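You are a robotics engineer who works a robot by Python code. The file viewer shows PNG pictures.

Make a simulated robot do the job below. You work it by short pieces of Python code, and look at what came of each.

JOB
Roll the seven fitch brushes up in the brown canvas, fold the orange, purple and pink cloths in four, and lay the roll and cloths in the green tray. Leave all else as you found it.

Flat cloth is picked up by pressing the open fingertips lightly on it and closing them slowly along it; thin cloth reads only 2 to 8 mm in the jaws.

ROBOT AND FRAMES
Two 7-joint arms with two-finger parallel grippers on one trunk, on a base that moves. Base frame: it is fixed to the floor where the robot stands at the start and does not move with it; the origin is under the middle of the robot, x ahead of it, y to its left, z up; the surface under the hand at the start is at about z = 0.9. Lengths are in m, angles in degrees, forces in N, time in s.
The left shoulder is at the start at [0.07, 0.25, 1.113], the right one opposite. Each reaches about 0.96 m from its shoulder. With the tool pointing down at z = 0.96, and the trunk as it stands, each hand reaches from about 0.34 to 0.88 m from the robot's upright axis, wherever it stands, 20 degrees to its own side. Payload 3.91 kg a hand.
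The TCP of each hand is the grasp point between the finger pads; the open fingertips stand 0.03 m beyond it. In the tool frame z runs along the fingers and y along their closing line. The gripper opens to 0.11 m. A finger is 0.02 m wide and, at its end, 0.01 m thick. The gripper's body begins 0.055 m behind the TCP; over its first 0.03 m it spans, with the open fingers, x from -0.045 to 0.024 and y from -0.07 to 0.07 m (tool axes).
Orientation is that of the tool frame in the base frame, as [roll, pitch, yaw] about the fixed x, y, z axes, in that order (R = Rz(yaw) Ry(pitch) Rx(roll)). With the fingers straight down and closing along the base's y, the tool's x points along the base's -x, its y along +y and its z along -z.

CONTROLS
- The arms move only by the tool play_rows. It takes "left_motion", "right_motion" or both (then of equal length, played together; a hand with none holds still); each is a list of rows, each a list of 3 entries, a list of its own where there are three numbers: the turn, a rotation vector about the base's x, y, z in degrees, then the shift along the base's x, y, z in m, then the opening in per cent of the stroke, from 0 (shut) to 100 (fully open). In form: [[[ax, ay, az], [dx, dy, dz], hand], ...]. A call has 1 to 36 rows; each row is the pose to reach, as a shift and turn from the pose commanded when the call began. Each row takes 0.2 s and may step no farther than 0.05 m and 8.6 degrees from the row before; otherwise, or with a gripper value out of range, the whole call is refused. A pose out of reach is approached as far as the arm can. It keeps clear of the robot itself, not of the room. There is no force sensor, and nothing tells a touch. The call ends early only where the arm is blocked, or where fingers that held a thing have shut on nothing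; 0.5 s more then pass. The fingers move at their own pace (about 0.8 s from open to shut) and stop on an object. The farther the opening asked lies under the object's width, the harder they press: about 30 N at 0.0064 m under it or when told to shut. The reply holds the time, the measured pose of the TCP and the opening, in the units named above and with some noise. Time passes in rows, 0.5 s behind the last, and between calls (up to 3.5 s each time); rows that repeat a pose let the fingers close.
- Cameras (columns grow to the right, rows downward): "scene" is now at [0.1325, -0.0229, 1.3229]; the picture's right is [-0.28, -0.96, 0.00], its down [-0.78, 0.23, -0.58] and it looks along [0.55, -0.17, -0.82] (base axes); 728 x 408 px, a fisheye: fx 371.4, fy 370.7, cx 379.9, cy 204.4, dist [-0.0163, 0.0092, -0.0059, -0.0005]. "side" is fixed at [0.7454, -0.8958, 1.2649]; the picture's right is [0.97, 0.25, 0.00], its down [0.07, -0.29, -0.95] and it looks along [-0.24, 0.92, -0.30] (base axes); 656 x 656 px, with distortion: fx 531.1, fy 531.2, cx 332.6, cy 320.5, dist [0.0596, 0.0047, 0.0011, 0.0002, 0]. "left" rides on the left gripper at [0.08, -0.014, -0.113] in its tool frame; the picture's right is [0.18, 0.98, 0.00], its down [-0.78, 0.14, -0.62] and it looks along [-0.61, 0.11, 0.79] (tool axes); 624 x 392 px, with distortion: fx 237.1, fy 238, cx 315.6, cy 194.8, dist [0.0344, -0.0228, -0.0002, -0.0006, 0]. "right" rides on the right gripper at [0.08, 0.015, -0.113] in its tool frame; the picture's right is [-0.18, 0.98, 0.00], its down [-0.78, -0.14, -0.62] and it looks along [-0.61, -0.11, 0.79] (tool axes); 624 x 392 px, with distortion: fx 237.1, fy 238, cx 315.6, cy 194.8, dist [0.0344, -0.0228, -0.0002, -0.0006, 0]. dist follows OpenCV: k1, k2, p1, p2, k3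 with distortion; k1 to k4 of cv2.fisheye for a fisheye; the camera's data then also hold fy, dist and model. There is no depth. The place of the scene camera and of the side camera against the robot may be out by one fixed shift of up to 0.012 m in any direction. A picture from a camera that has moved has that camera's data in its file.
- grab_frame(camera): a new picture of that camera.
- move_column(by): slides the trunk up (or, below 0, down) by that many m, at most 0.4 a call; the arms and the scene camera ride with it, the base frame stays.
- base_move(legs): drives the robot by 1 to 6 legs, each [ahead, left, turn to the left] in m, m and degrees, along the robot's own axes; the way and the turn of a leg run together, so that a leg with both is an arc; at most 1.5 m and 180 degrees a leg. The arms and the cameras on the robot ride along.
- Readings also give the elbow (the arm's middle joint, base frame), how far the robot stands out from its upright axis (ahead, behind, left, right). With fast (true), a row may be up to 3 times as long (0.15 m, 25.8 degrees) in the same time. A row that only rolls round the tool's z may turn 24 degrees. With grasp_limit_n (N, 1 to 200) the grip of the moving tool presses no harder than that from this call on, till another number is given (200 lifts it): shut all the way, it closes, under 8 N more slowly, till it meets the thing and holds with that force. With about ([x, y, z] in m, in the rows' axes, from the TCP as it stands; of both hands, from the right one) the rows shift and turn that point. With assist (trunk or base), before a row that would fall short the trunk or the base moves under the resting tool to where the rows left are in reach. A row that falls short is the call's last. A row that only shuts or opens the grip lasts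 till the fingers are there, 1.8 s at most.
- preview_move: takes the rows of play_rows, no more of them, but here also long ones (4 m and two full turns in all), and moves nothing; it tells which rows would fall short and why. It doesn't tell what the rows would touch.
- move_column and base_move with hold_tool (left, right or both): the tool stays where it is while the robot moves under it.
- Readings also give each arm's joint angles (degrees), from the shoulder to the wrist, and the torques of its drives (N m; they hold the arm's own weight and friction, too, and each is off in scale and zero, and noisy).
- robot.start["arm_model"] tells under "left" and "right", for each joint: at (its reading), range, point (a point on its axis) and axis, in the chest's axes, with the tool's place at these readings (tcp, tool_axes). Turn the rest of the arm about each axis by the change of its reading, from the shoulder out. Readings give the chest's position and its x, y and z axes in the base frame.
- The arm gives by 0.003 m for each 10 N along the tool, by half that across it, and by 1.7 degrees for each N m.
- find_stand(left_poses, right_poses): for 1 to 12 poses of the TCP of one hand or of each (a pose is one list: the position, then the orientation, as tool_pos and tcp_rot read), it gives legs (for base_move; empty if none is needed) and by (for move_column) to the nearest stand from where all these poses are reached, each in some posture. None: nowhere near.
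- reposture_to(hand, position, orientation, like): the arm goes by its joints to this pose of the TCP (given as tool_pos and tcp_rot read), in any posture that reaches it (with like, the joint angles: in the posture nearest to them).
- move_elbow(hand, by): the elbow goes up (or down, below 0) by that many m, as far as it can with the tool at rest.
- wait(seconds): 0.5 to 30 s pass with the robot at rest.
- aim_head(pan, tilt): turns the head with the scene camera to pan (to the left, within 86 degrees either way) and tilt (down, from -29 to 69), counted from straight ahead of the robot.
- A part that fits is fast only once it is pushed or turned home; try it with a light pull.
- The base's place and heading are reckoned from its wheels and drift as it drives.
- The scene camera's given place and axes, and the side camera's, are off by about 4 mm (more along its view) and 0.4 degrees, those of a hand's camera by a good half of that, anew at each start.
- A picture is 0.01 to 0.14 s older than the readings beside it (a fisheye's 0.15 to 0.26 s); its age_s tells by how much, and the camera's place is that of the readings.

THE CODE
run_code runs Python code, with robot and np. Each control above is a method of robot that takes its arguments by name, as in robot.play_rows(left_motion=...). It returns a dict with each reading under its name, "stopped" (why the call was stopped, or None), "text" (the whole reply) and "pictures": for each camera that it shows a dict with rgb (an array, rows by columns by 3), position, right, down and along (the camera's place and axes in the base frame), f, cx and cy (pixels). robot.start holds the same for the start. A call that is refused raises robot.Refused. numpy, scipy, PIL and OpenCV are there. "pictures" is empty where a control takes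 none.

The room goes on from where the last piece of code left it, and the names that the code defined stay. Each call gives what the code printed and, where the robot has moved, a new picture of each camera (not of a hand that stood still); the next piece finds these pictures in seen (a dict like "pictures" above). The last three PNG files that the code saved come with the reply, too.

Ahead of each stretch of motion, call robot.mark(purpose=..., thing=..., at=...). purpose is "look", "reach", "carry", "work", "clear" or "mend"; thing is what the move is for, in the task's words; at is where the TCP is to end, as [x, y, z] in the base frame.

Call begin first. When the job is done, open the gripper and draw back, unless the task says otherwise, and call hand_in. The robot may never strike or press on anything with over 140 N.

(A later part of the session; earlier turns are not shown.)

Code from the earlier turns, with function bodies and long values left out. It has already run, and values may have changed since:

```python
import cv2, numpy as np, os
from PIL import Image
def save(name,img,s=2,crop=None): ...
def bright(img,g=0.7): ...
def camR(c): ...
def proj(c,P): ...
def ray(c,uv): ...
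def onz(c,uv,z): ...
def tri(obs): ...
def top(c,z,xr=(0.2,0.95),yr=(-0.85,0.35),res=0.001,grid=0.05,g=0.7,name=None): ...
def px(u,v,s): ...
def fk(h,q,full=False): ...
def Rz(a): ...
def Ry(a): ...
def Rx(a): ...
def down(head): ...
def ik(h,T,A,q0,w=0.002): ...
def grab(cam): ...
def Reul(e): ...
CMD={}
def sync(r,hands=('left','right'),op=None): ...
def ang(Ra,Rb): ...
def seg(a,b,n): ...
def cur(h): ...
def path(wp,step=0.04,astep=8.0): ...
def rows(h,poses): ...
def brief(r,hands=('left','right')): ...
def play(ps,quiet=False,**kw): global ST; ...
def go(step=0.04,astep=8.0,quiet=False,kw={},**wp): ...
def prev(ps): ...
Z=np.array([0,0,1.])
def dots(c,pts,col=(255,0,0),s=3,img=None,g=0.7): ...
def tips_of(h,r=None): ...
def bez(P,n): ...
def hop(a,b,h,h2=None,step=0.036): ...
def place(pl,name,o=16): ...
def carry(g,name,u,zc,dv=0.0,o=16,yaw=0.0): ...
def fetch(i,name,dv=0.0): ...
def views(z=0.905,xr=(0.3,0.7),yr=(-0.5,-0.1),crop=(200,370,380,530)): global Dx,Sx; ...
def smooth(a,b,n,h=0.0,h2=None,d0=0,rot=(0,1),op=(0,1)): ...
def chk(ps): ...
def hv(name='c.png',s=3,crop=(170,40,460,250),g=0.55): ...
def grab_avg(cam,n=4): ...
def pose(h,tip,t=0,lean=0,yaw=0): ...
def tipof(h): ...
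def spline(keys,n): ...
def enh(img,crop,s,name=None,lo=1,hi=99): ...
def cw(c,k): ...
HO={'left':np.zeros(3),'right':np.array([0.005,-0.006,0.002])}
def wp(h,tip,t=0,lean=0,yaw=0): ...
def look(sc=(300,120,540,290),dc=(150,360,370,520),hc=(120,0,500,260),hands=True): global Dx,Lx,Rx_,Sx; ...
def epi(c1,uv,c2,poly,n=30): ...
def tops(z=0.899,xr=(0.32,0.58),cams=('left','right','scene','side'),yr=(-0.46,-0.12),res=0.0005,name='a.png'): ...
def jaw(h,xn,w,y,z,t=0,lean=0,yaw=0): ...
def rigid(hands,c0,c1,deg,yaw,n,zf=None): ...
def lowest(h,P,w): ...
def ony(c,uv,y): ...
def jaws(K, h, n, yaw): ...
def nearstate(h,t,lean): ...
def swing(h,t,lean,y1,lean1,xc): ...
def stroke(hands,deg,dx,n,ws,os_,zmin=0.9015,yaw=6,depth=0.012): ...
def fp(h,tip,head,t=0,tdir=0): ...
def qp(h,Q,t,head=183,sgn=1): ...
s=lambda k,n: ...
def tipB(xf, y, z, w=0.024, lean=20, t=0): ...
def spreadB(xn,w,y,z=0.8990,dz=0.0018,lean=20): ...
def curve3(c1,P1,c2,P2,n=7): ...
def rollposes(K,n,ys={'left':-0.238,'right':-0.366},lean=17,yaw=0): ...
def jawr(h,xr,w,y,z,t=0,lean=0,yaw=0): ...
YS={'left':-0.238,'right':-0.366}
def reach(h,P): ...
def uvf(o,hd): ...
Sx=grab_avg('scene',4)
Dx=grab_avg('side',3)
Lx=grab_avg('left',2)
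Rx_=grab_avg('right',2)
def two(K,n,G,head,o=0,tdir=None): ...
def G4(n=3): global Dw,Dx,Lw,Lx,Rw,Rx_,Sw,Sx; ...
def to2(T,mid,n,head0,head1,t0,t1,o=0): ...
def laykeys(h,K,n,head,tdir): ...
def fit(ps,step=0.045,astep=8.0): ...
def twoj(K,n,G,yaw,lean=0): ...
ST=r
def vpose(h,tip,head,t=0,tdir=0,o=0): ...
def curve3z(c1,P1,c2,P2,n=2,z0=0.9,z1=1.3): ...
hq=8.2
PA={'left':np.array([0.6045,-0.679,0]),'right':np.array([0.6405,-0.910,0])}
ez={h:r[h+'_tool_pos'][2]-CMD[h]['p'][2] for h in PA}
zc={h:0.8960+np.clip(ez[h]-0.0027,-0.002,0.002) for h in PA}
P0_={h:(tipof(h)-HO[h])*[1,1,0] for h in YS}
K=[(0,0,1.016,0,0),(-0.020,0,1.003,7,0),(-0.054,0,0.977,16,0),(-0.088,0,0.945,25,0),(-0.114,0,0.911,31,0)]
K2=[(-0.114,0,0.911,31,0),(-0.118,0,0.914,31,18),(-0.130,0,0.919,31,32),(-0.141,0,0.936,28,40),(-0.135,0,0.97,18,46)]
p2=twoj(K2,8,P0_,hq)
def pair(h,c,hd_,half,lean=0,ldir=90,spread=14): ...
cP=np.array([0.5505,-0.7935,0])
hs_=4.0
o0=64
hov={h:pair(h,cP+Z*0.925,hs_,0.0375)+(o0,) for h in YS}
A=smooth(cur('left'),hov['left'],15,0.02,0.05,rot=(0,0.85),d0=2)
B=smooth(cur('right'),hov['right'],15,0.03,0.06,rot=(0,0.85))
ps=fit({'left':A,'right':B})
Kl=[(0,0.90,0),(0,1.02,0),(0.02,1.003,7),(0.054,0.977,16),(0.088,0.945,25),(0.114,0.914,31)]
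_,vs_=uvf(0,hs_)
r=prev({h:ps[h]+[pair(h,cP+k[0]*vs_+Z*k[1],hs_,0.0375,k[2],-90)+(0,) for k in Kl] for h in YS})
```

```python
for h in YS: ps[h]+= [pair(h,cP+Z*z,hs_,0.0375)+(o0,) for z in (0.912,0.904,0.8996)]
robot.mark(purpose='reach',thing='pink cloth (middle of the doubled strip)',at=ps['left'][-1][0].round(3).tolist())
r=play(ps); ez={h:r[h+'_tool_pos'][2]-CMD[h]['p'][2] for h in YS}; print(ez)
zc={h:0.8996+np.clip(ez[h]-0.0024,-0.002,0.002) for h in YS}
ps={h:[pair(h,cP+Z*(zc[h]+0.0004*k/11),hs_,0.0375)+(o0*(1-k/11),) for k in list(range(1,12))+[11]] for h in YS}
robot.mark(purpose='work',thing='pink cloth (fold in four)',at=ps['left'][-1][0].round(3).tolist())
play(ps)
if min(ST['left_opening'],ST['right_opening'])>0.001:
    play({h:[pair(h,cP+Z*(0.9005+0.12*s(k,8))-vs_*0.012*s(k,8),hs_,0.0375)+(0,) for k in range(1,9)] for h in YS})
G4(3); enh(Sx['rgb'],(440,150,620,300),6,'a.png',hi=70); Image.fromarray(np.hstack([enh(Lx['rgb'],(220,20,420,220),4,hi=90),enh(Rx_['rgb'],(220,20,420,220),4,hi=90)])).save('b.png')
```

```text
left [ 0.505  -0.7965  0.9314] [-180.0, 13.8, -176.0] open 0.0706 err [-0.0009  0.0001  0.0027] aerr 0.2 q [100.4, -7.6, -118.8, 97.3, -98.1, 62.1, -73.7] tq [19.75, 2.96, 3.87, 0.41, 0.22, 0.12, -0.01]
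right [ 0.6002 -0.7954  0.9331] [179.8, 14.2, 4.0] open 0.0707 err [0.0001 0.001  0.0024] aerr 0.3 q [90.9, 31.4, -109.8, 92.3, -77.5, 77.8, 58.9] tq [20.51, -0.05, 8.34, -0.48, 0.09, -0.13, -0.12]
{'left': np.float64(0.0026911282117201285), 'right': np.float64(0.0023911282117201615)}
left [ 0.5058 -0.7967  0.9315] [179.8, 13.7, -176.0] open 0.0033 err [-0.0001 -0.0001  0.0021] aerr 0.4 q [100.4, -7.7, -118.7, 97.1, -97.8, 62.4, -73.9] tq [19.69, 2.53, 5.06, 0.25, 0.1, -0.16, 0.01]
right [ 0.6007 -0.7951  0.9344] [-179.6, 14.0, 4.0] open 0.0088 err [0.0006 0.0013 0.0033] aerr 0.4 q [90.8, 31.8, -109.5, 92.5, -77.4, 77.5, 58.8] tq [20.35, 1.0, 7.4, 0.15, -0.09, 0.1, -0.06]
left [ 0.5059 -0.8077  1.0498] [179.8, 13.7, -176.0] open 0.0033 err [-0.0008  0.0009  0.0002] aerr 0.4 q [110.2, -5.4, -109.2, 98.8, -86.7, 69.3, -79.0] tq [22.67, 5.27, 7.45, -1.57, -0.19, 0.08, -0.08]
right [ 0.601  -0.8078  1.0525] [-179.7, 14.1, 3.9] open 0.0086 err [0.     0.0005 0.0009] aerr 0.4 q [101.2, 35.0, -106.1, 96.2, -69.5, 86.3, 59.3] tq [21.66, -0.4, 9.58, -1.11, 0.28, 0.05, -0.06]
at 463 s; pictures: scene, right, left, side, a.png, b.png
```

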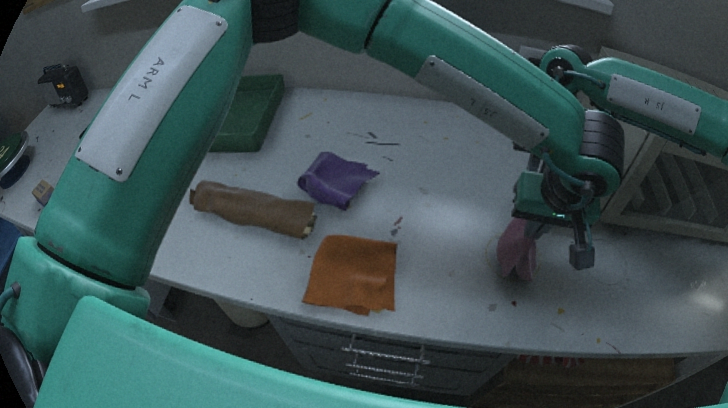

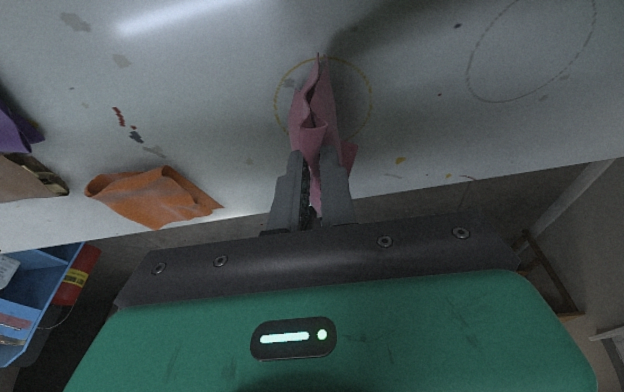

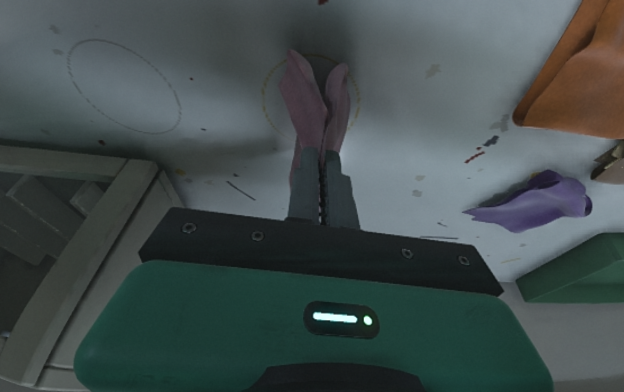

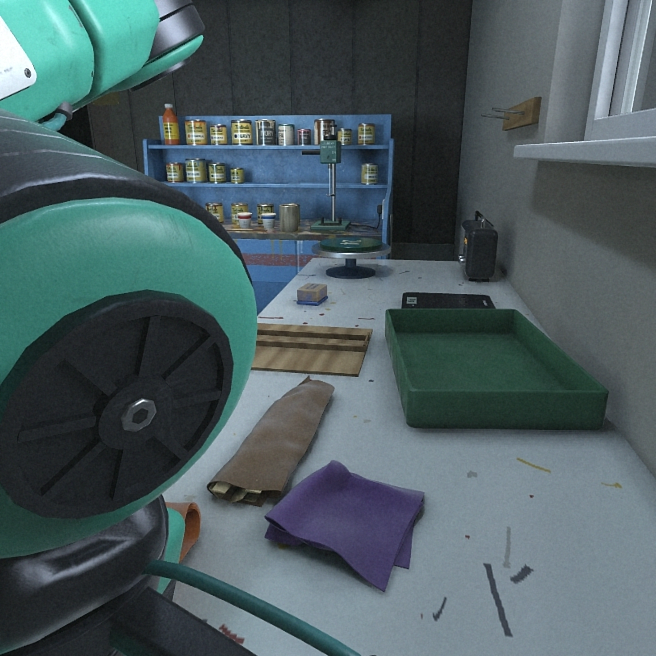

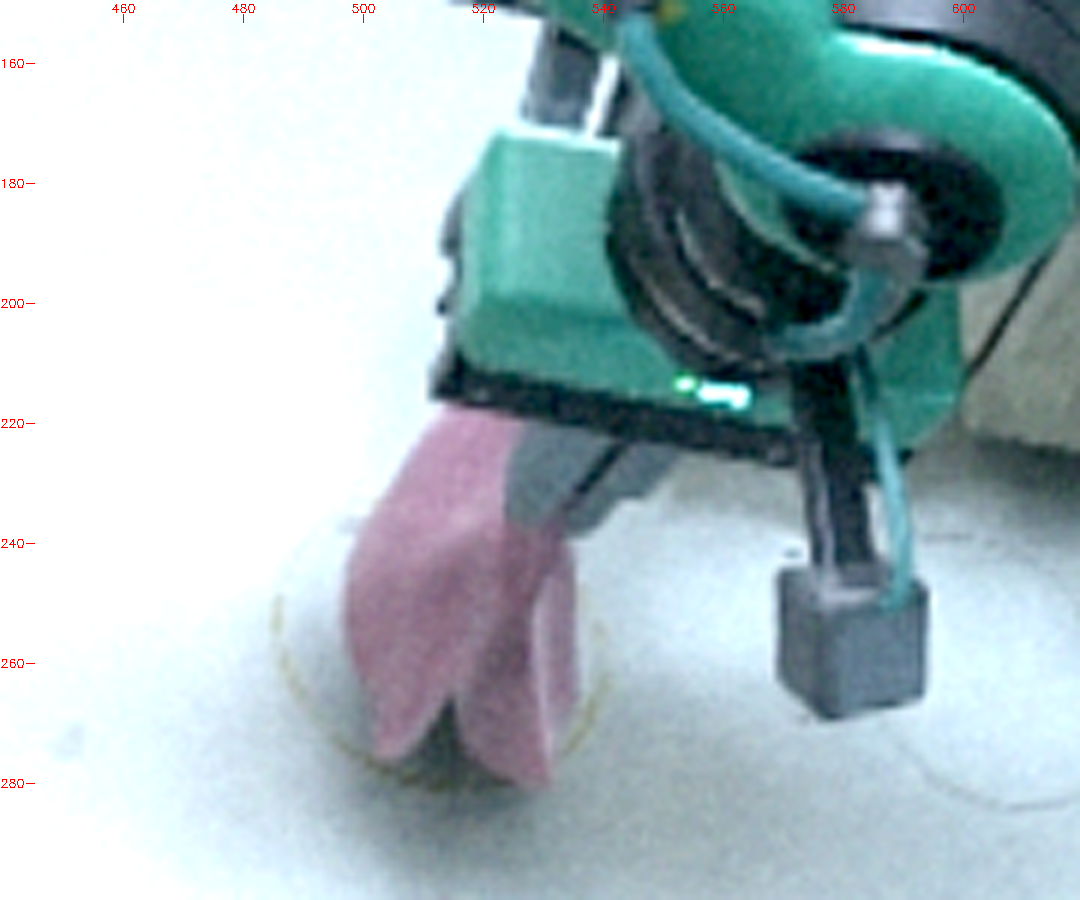

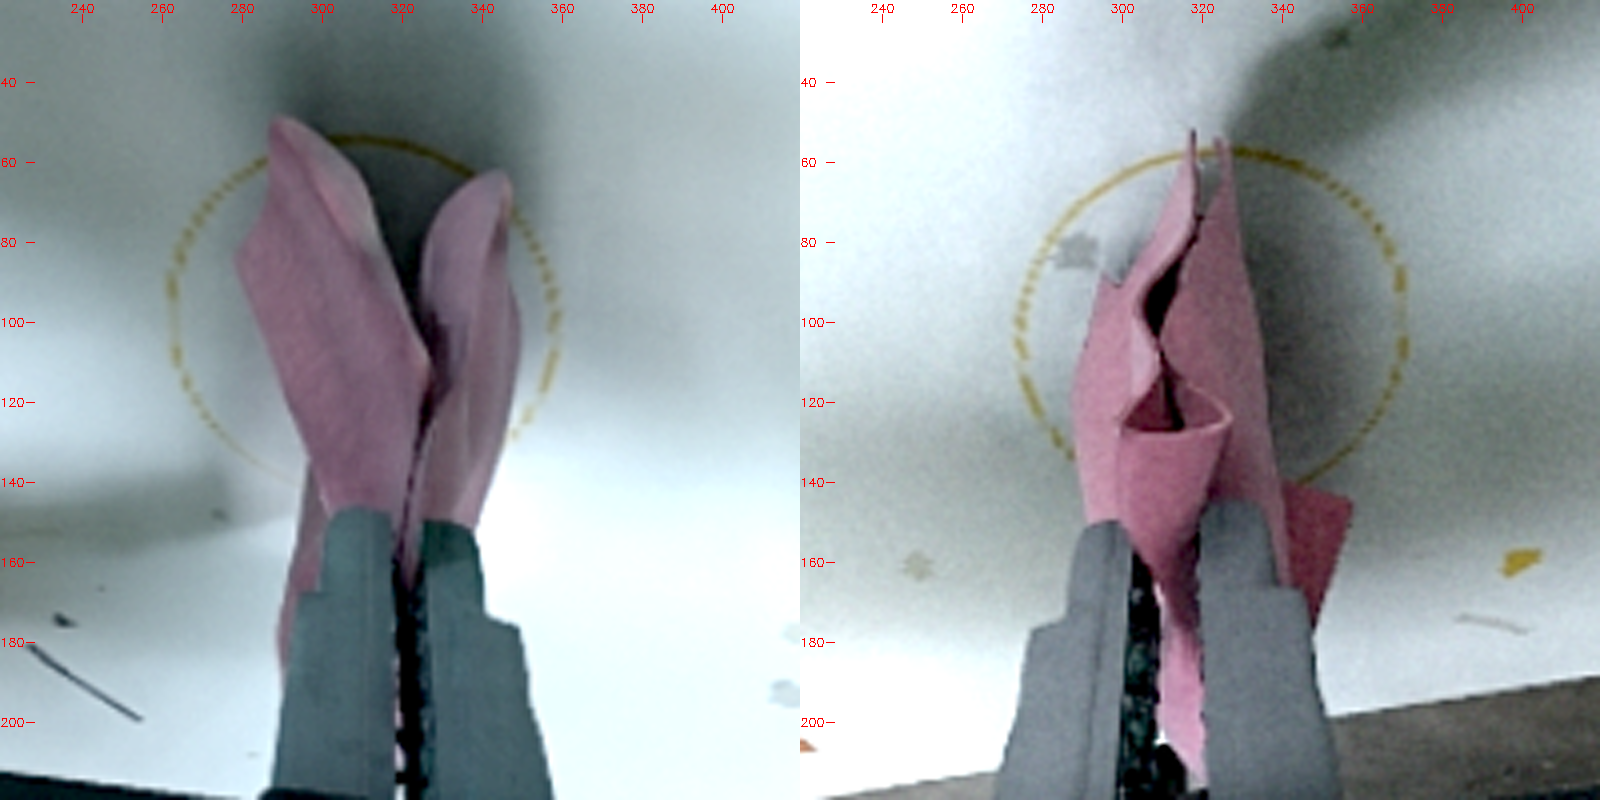

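```python
c0=cP-vs_*0.012
K=[(0,1.0205,0,0),(0.018,1.004,7,0),(0.052,0.978,16,0),(0.086,0.946,25,0),(0.114,0.915,31,0)]
K2=[(0.114,0.915,31,0),(0.118,0.918,31,22),(0.130,0.923,31,34),(0.141,0.940,28,42),(0.135,0.975,18,48)]
mk=lambda K,n:{h:[pair(h,c0+k[0]*vs_+Z*k[1],hs_,0.0375,k[2],-90)+(max(0,k[3]),) for k in spline(K,n)] for h in YS}
p1,p2=mk(K,10),mk(K2,8); ps={h:p1[h]+[p1[h][-1]]+p2[h] for h in YS}; chk(ps); r=prev(ps); print([lowest('left',P,P[2]*0.0011) for P in ps['left'][9:16]])
if 'every row' in r['text']:
    robot.mark(purpose='work',thing='pink cloth (fold in four)',at=ps['left'][9][0].round(3).tolist())
    play({h:ps[h][:11] for h in ps},quiet=True)
    robot.mark(purpose='clear',thing='pink cloth',at=ps['left'][-1][0].round(3).tolist())
    play({h:ps[h][11:] for h in ps})
G4(3); tops(z=0.905,xr=(0.44,0.68),yr=(-0.86,-0.62),res=0.0005,cams=('left','right','scene'),name='a.png')
```

```text
left 19 max step 0.023 max turn 6.1
right 19 max step 0.023 max turn 6.1
every row is in reach
[[0.9078, 0.9432], [0.9078, 0.9432], [0.9055, 0.9445], [0.9045, 0.9462], [0.9046, 0.9482], [0.9061, 0.9512], [0.9119, 0.9594]]
left [ 0.4954 -0.6645  1.0029] [-161.6, 13.1, -171.5] open 0.0534 err [-0.0012  0.0004  0.0002] aerr 0.3 q [107.3, 21.6, -118.7, 121.3, -107.5, 47.9, -72.5] tq [21.11, 0.27, 7.32, -0.49, -0.32, -0.11, 0.07]
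right [ 0.5914 -0.6644  1.0051] [161.7, 13.3, -0.2] open 0.0525 err [0.0005 0.0003 0.0004] aerr 0.3 q [97.2, 7.9, -109.6, 79.7, -72.1, 94.4, 71.8] tq [23.9, 0.61, 9.14, -1.16, 0.23, 0.35, -0.01]
at 470 s; pictures: scene, right, left, side, a.png
```

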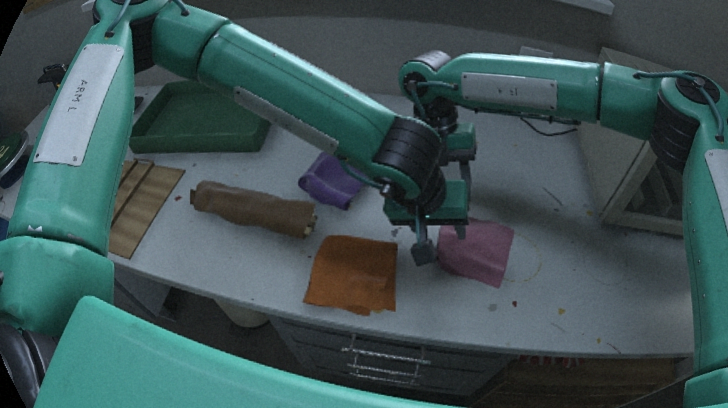

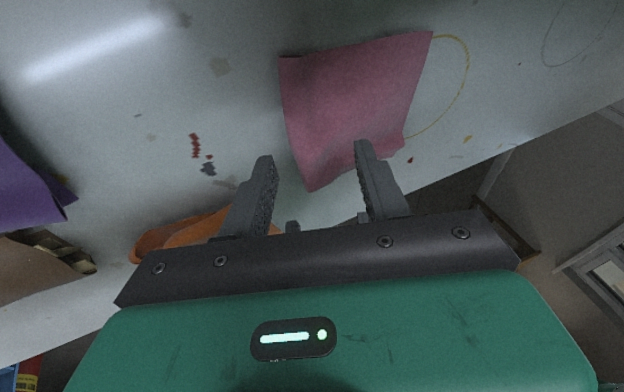

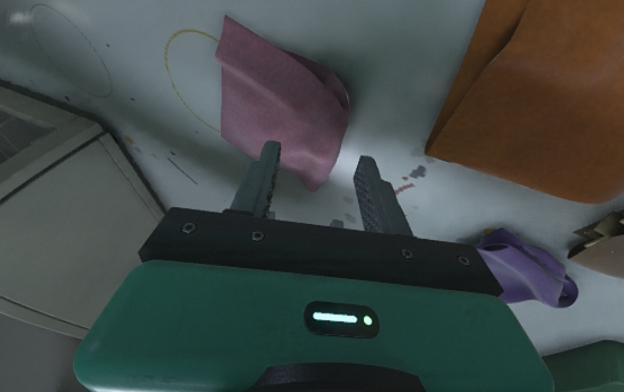

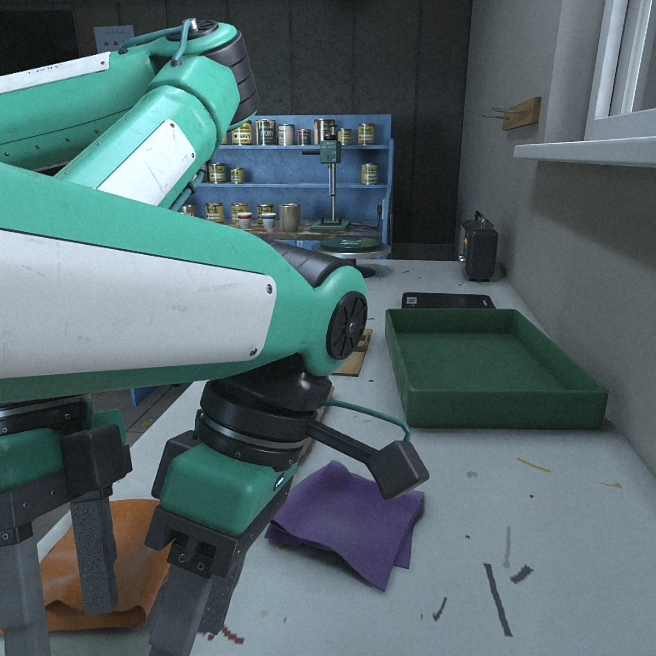

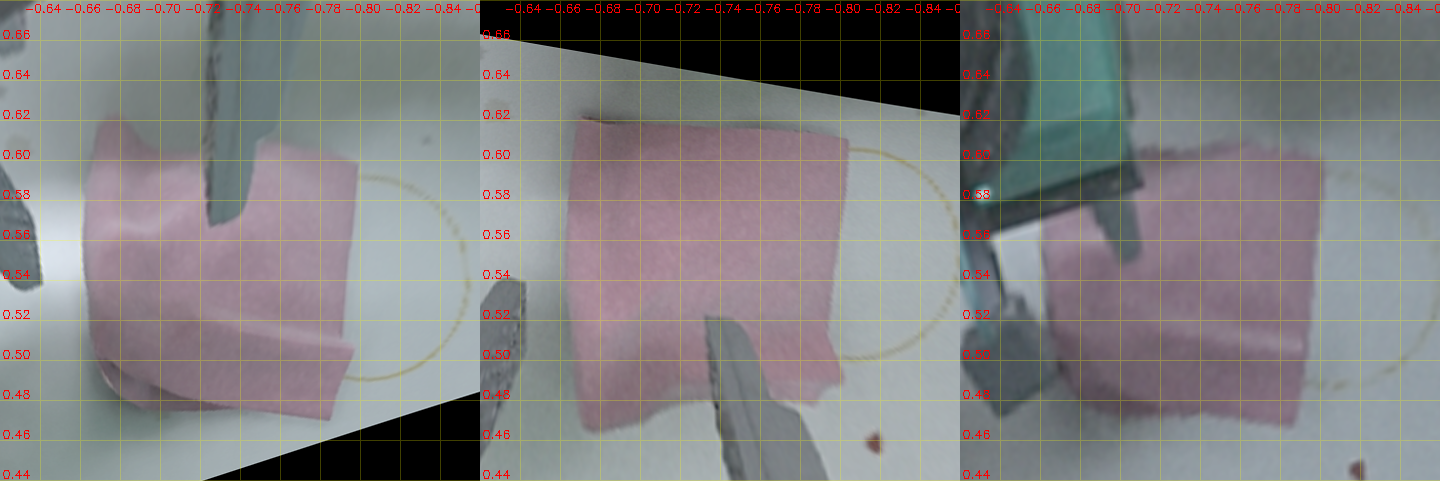

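```python
G4(5)
tops(z=0.91,xr=(0.32,0.72),yr=(-0.84,-0.34),res=0.0008,cams=('scene','side','left','right'),name='a.png')
# tray floor height from the side camera and an earlier clear scene view
enh(Dx['rgb'],(370,295,630,440),4.5,'b.png',hi=80)
```

```text
at 470 s; pictures: a.png, b.png
```

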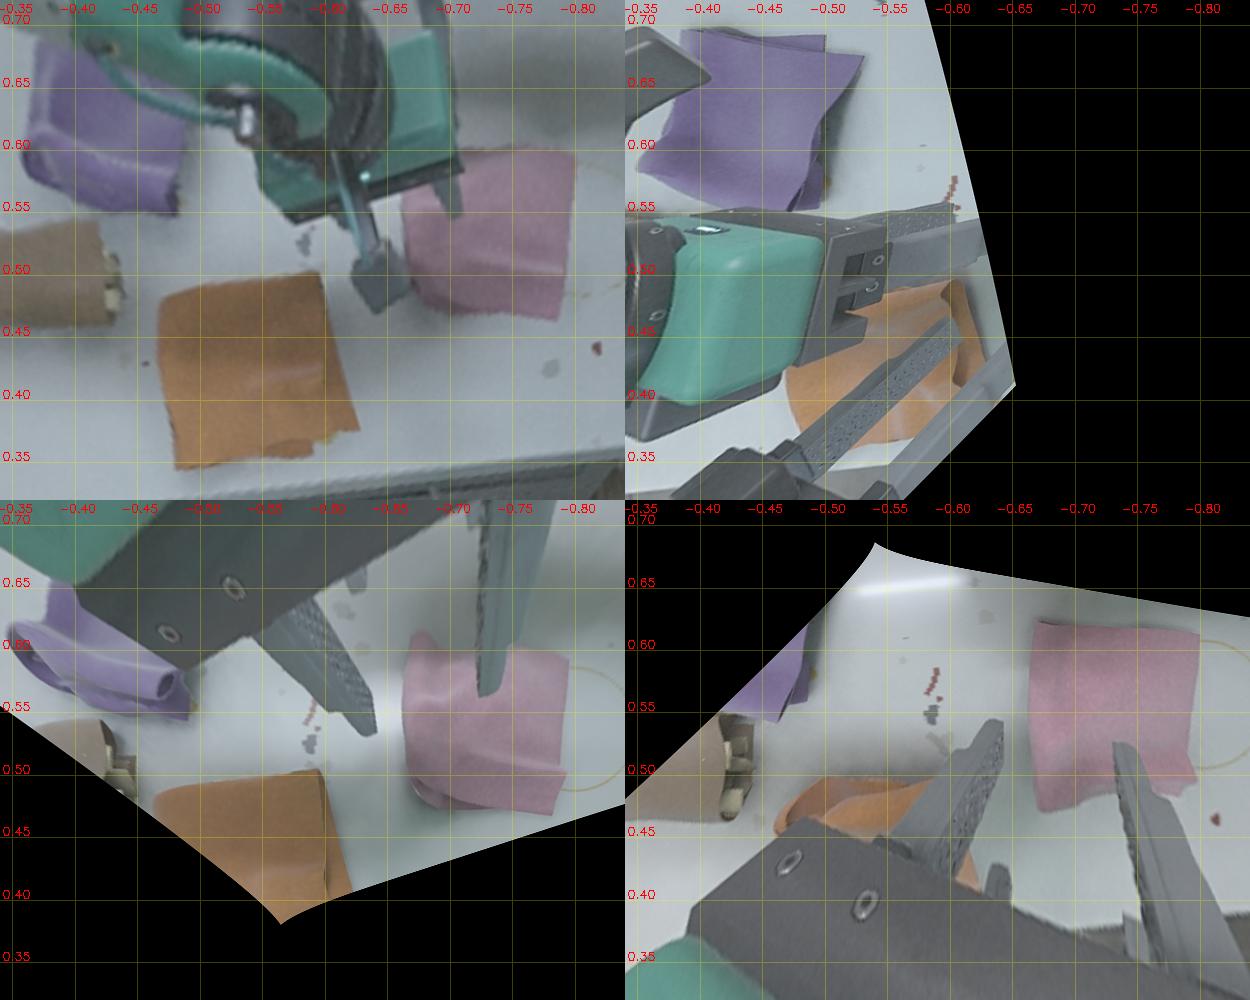

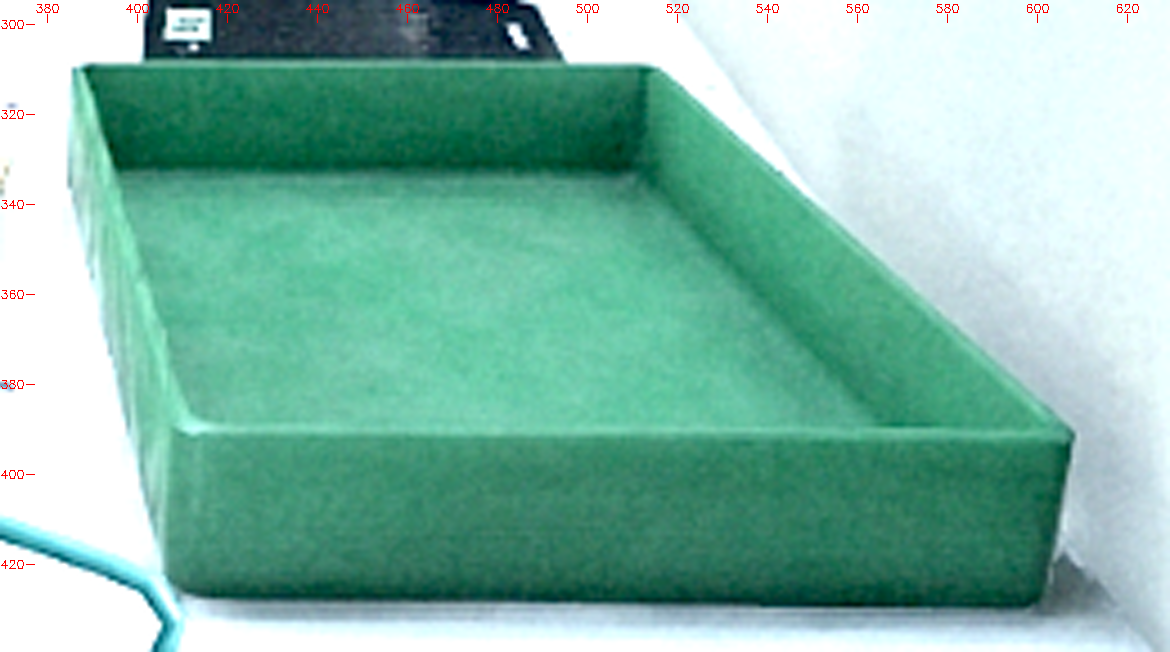

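```python
def creasepose(h,ap,hd_,head,w,zl,inset=0.034,L=18):
    uu,vv=uvf(0,hd_); Lr=np.radians(L)
    tip=np.array([ap[0],ap[1],0])-vv*inset+vv*w/2*np.cos(Lr)+Z*(zl+0.01*np.sin(Lr)+w/2*np.sin(Lr))
    return fp(h,tip,head,L,hd_-90)+(w/0.11*100,)
CR={'left':((0.422,-0.470),6,186,0.8988),'right':((0.540,-0.663),2,2,0.8980)}
ps={}
for h,(ap,hd_,head,zl) in CR.items():
    p0=creasepose(h,ap,hd_,head,0.056,zl+0.03)
    P=smooth(cur(h),p0,7,0.015,0.02,d0=0 if h=='left' else 2)
    P+=[creasepose(h,ap,hd_,head,0.056,zl+dz) for dz in (0.014,0.004,0)]
    ps[h]=P
ps=fit(ps); chk(ps); r=prev(ps)
if 'every row' in r['text']:
    robot.mark(purpose='reach',thing='folded orange and pink cloths (their creases)',at=ps['left'][-1][0].round(3).tolist())
    play(ps)
G4(2); Image.fromarray(np.hstack([enh(Lx['rgb'],(200,20,440,230),3.3,hi=90),enh(Rx_['rgb'],(200,20,440,230),3.3,hi=90)])).save('b.png'); enh(Dx['rgb'],(0,440,240,656),4.5,'a.png',hi=80)
```

```text
left 10 max step 0.041 max turn 1.9
right 10 max step 0.019 max turn 1.9
every row is in reach
left [ 0.4206 -0.4669  0.9393] [-162.1, -0.1, -173.8] open 0.0563 err [-0.0012  0.0012  0.0002] aerr 0.2 q [100.8, 55.7, -125.4, 129.4, -96.8, 48.7, -108.1] tq [17.32, -2.18, 5.74, 2.13, 0.02, -0.22, -0.03]
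right [ 0.5453 -0.666   0.941 ] [161.9, 0.1, 2.0] open 0.0555 err [0.0004 0.0011 0.0007] aerr 0.1 q [96.6, 7.9, -116.1, 94.1, -85.8, 82.5, 87.4] tq [22.55, 1.41, 9.16, -0.77, 0.13, 0.28, -0.1]
at 472 s; pictures: scene, right, left, side, b.png, a.png
```

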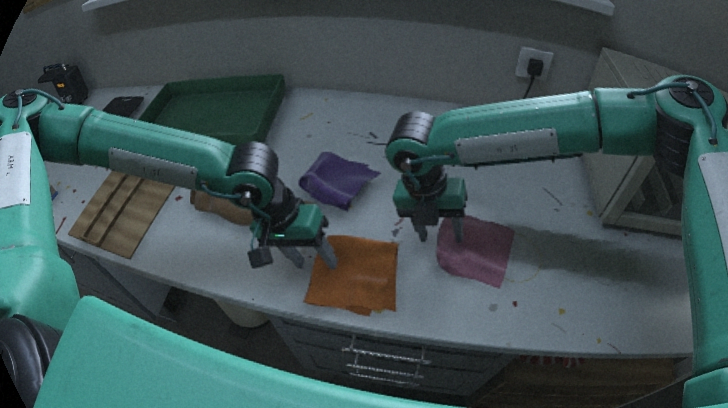

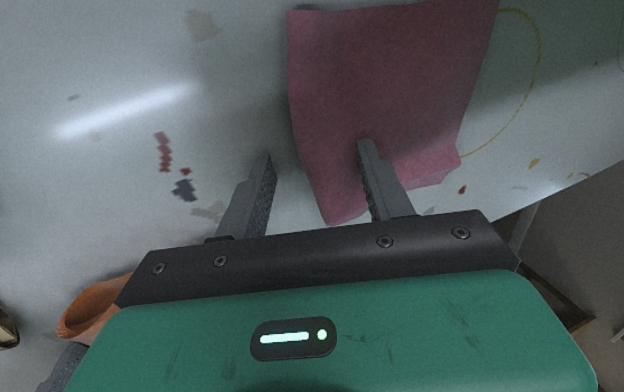

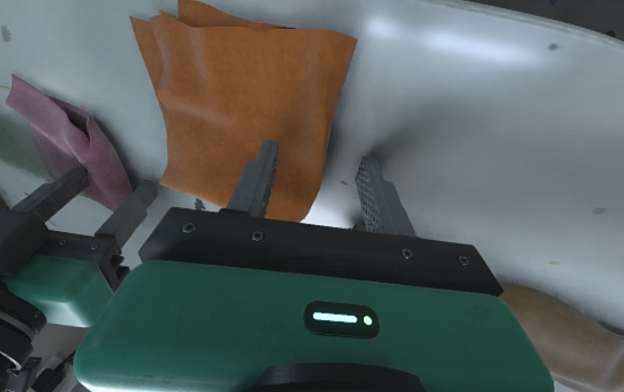

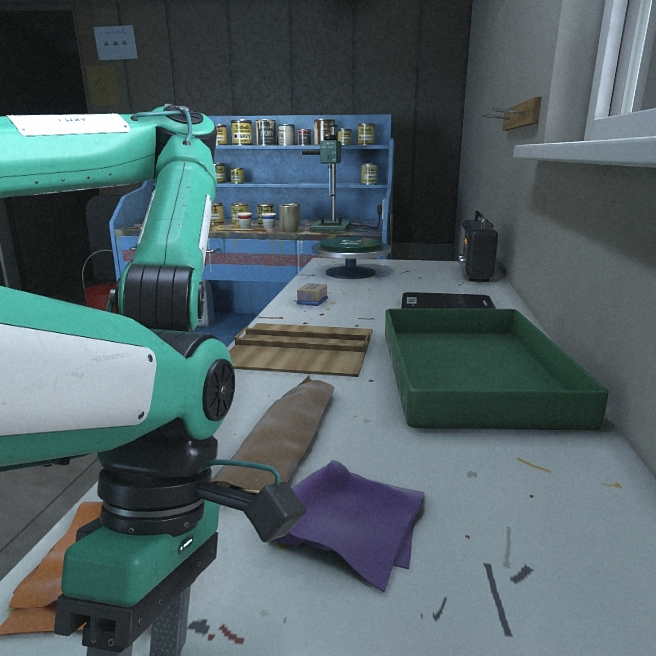

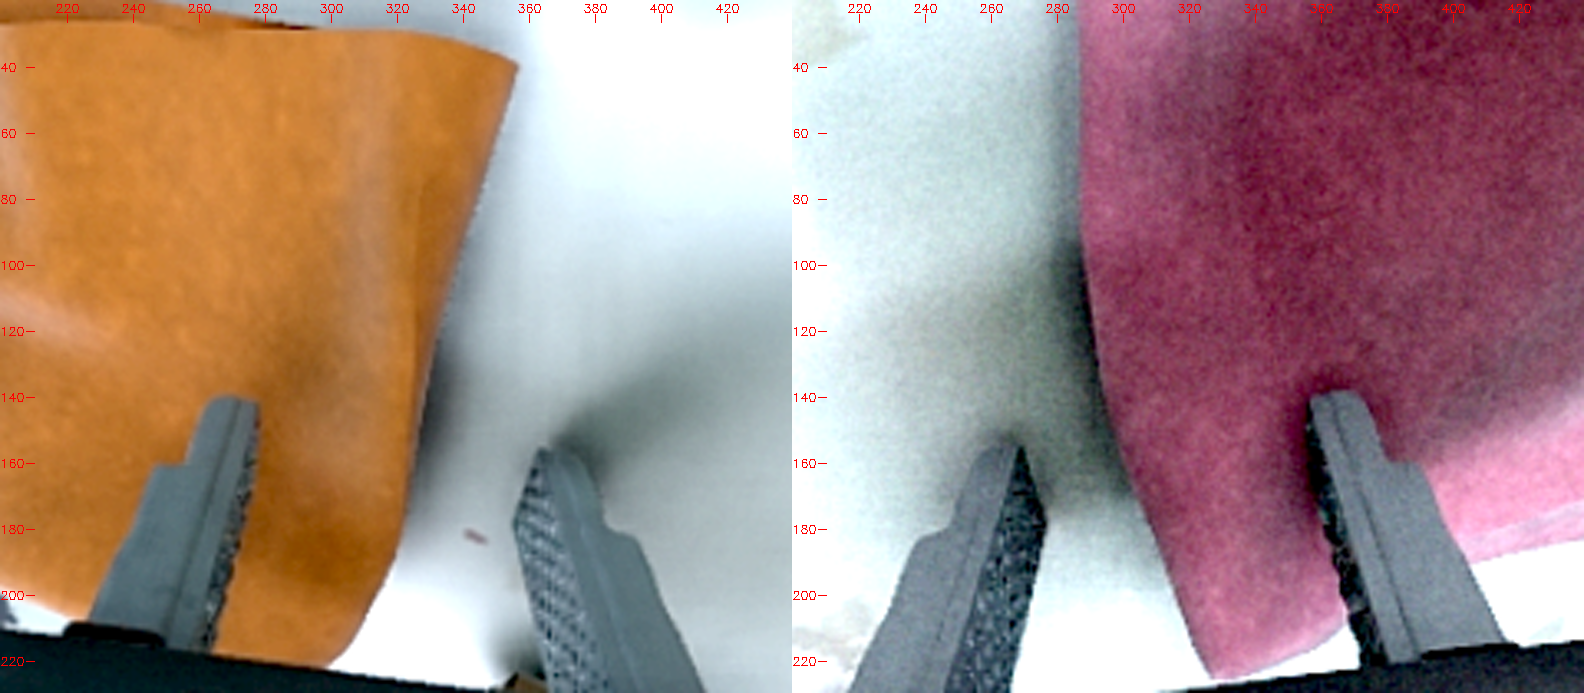

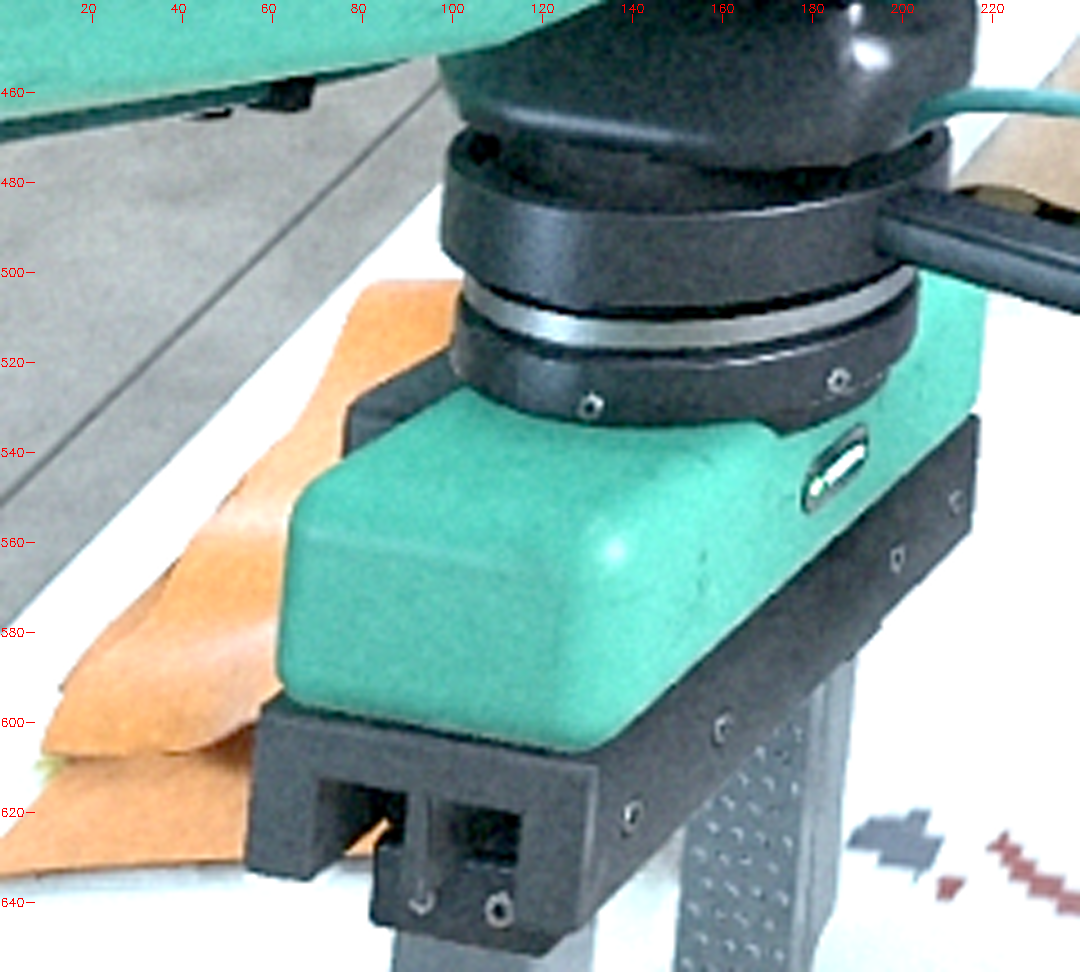

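```python
G4(3)
from PIL import Image
def sv(img,name): Image.fromarray(np.clip(img,0,255).astype(np.uint8)).save(name)
sv(np.vstack([Lx['rgb'],Rx_['rgb']]),'hands.png'); sv(Sx['rgb'],'scene.png'); sv(Dx['rgb'],'side.png')
for h in ('left','right'): print(h,tipof(h)-HO[h],CMD[h]['o'])
print(ST['text'])
```

```text
left [ 0.4228 -0.4773  0.9105] 50.909090909090914
right [ 0.5403 -0.6704  0.9097] 50.909090909090914
time_s: 472.3
left_tool_pos: [0.4206, -0.4669, 0.9393]
left_tcp_rot: [-162.1, -0.1, -173.8]
left_opening: 0.0563
left_joint angles: [100.8, 55.7, -125.4, 129.4, -96.8, 48.7, -108.1]
left_joint torques: [17.32, -2.18, 5.74, 2.13, 0.02, -0.22, -0.03]
left_elbow: [0.2711, -0.105, 1.2781]
right_tool_pos: [0.5453, -0.666, 0.941]
right_tcp_rot: [161.9, 0.1, 2.0]
right_opening: 0.0555
right_joint angles: [96.6, 7.9, -116.1, 94.1, -85.8, 82.5, 87.4]
right_joint torques: [22.55, 1.41, 9.16, -0.77, 0.13, 0.28, -0.1]
right_elbow: [0.5149, -0.9442, 1.2811]
left joints allow a turn about the tool's z of: [60.0, -280.0]
right joints allow a turn about the tool's z of: [80.0, -250.0]
trunk travel left (down, up): [-0.679, 0.261]
robot x, y, heading: [0.0215, -0.7036, 5.3]
stands out: [0.63, 0.29, 0.65, 0.35]
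chest position: [0.0263, -0.7011, 1.2439]
chest axes: [[0.9952, 0.0973, -0.0038], [-0.0973, 0.9953, -0.0013], [0.0037, 0.0016, 1.0]]
head pan, tilt: [11.9, 49.9]
at 472 s; pictures: hands.png, scene.png, side.png
```

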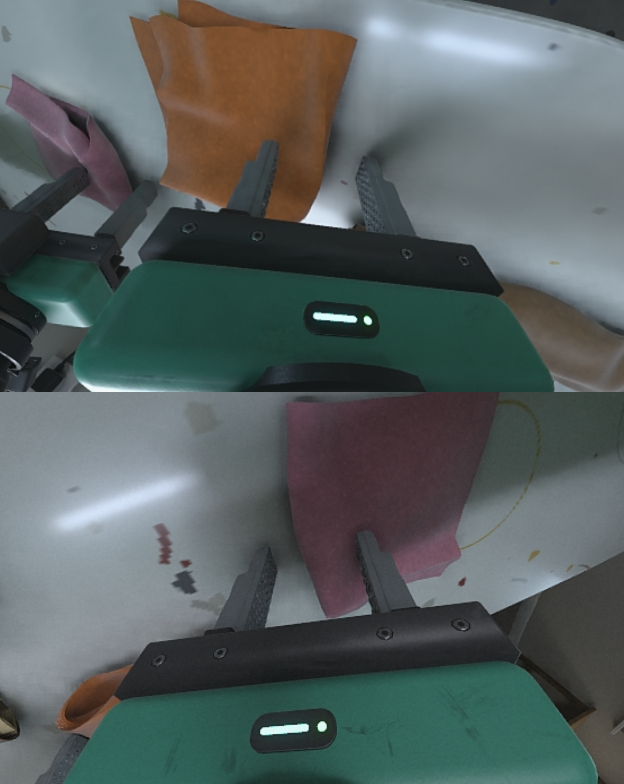

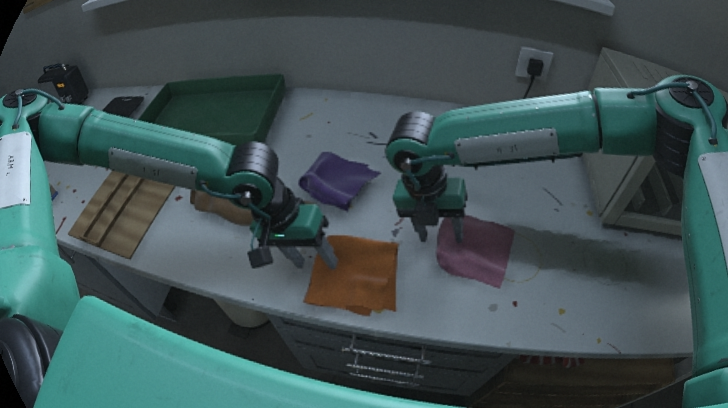

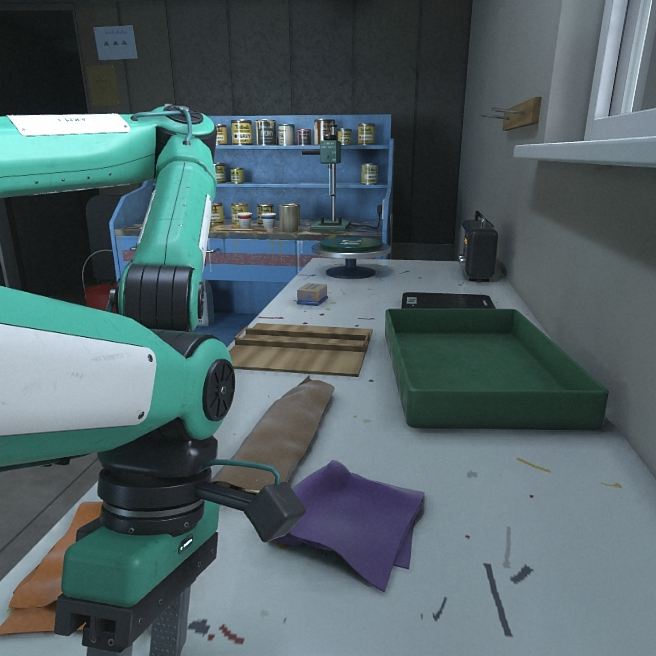

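```python
robot.mark(purpose='reach',thing='folded orange and pink cloths',at=[0.425,-0.503,0.93])
ws=np.r_[np.linspace(0.056,0,11)[1:],0]
ps={h:[creasepose(h,CR[h][0],CR[h][1],CR[h][2],w,CR[h][3]) for w in ws] for h in CR}
chk(ps)
r=play(ps)
G4(3)
sv(np.vstack([Lx['rgb'],Rx_['rgb']]),'hands.png'); enh(Sx['rgb'],(220,130,560,340),3.5,'a.png')
```

```text
left 11 max step 0.003 max turn 0.0
right 11 max step 0.003 max turn 0.0
left [ 0.4242 -0.4929  0.932 ] [-161.9, -0.3, -174.1] open 0.0087 err [-0.0004  0.0017  0.0016] aerr 0.3 q [98.6, 51.2, -124.0, 128.4, -98.6, 47.8, -103.8] tq [16.73, -2.07, 5.24, 2.03, 0.11, -0.38, -0.04]
right [ 0.5461 -0.6916  0.9346] [161.9, 0.1, 2.0] open 0.0072 err [0.0002 0.0021 0.003 ] aerr 0.1 q [96.6, 11.1, -117.2, 96.8, -87.3, 81.5, 87.1] tq [19.93, 1.24, 6.91, -0.55, 0.19, 0.29, -0.08]
at 475 s; pictures: scene, right, left, side, hands.png, a.png
```

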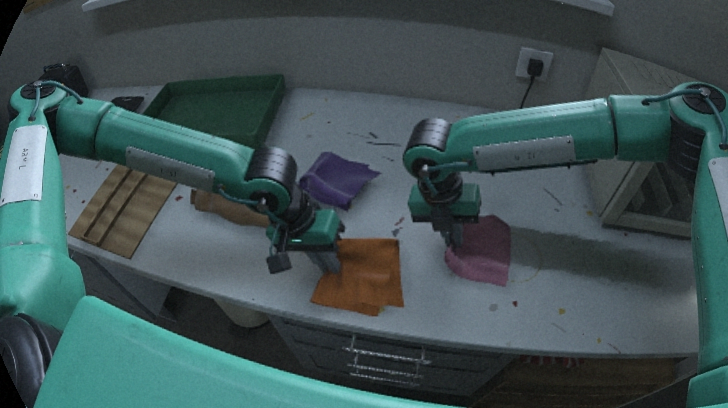

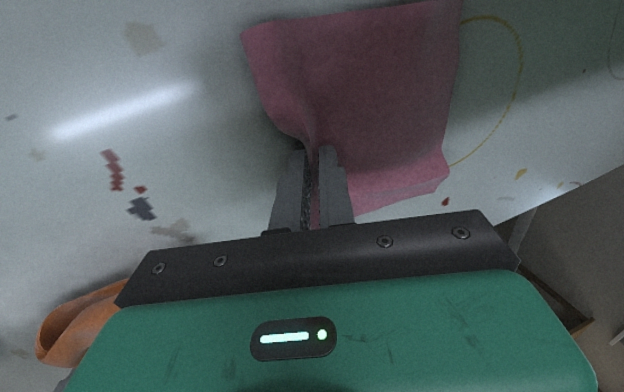

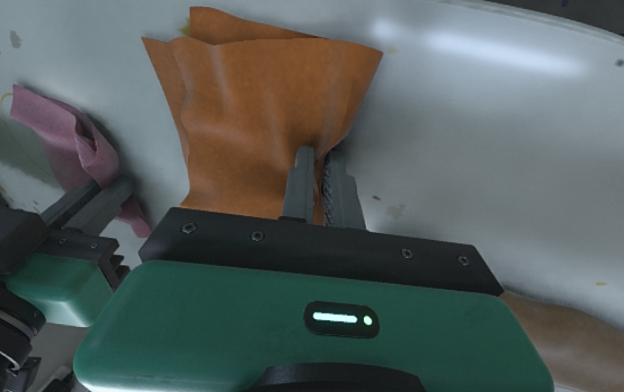

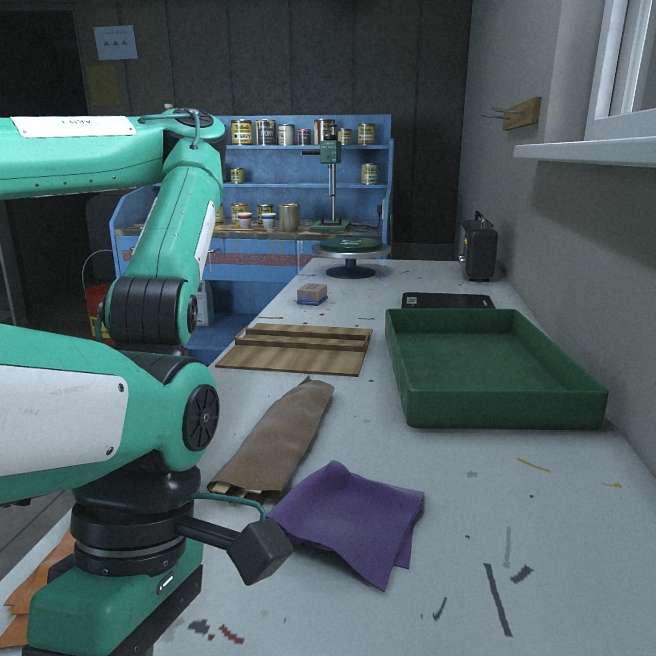

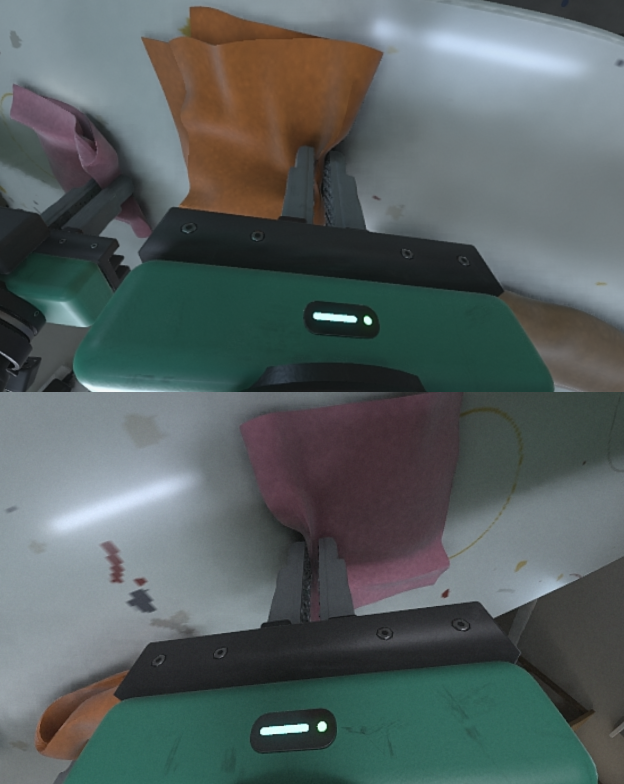

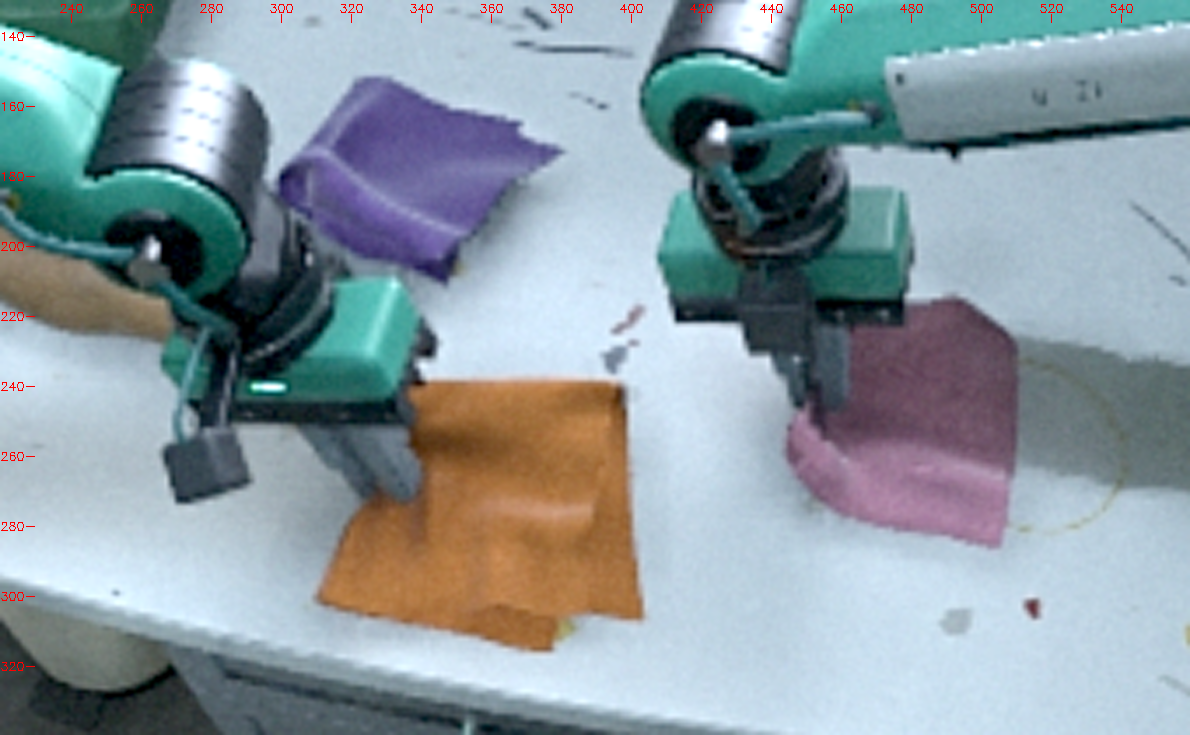

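```python
robot.mark(purpose='carry',thing='folded orange and pink cloths',at=[0.46,-0.50,1.13])
def liftpath(h,head,hd_,dxy,zt,n,dyaw):
    t0=tipof(h)-HO[h]; out=[]; uu,vv=uvf(0,hd_)
    for k in range(1,n+1):
        f=s(k,n); z=t0[2]+(zt-t0[2])*f
        bulge=-vv*0.035*np.sin(np.pi*min(1,f*1.0))
        g=np.clip((f-0.55)/0.45,0,1)
        tip=np.array([t0[0]+dxy[0]*g,t0[1]+dxy[1]*g,z])+bulge
        out.append(fp(h,tip,head+dyaw*g,18*(1-0.6*f),hd_-90+dyaw*g)+(0,))
    return out
ps={'left':liftpath('left',186,6,(0.03,0.0),1.10,14,15),'right':liftpath('right',2,2,(0.02,-0.02),1.10,14,15)}
chk(ps); prev(ps)
```

```text
left 14 max step 0.023 max turn 3.7
right 14 max step 0.022 max turn 3.7
every row is in reach
at 475 s; pictures: scene, side
```

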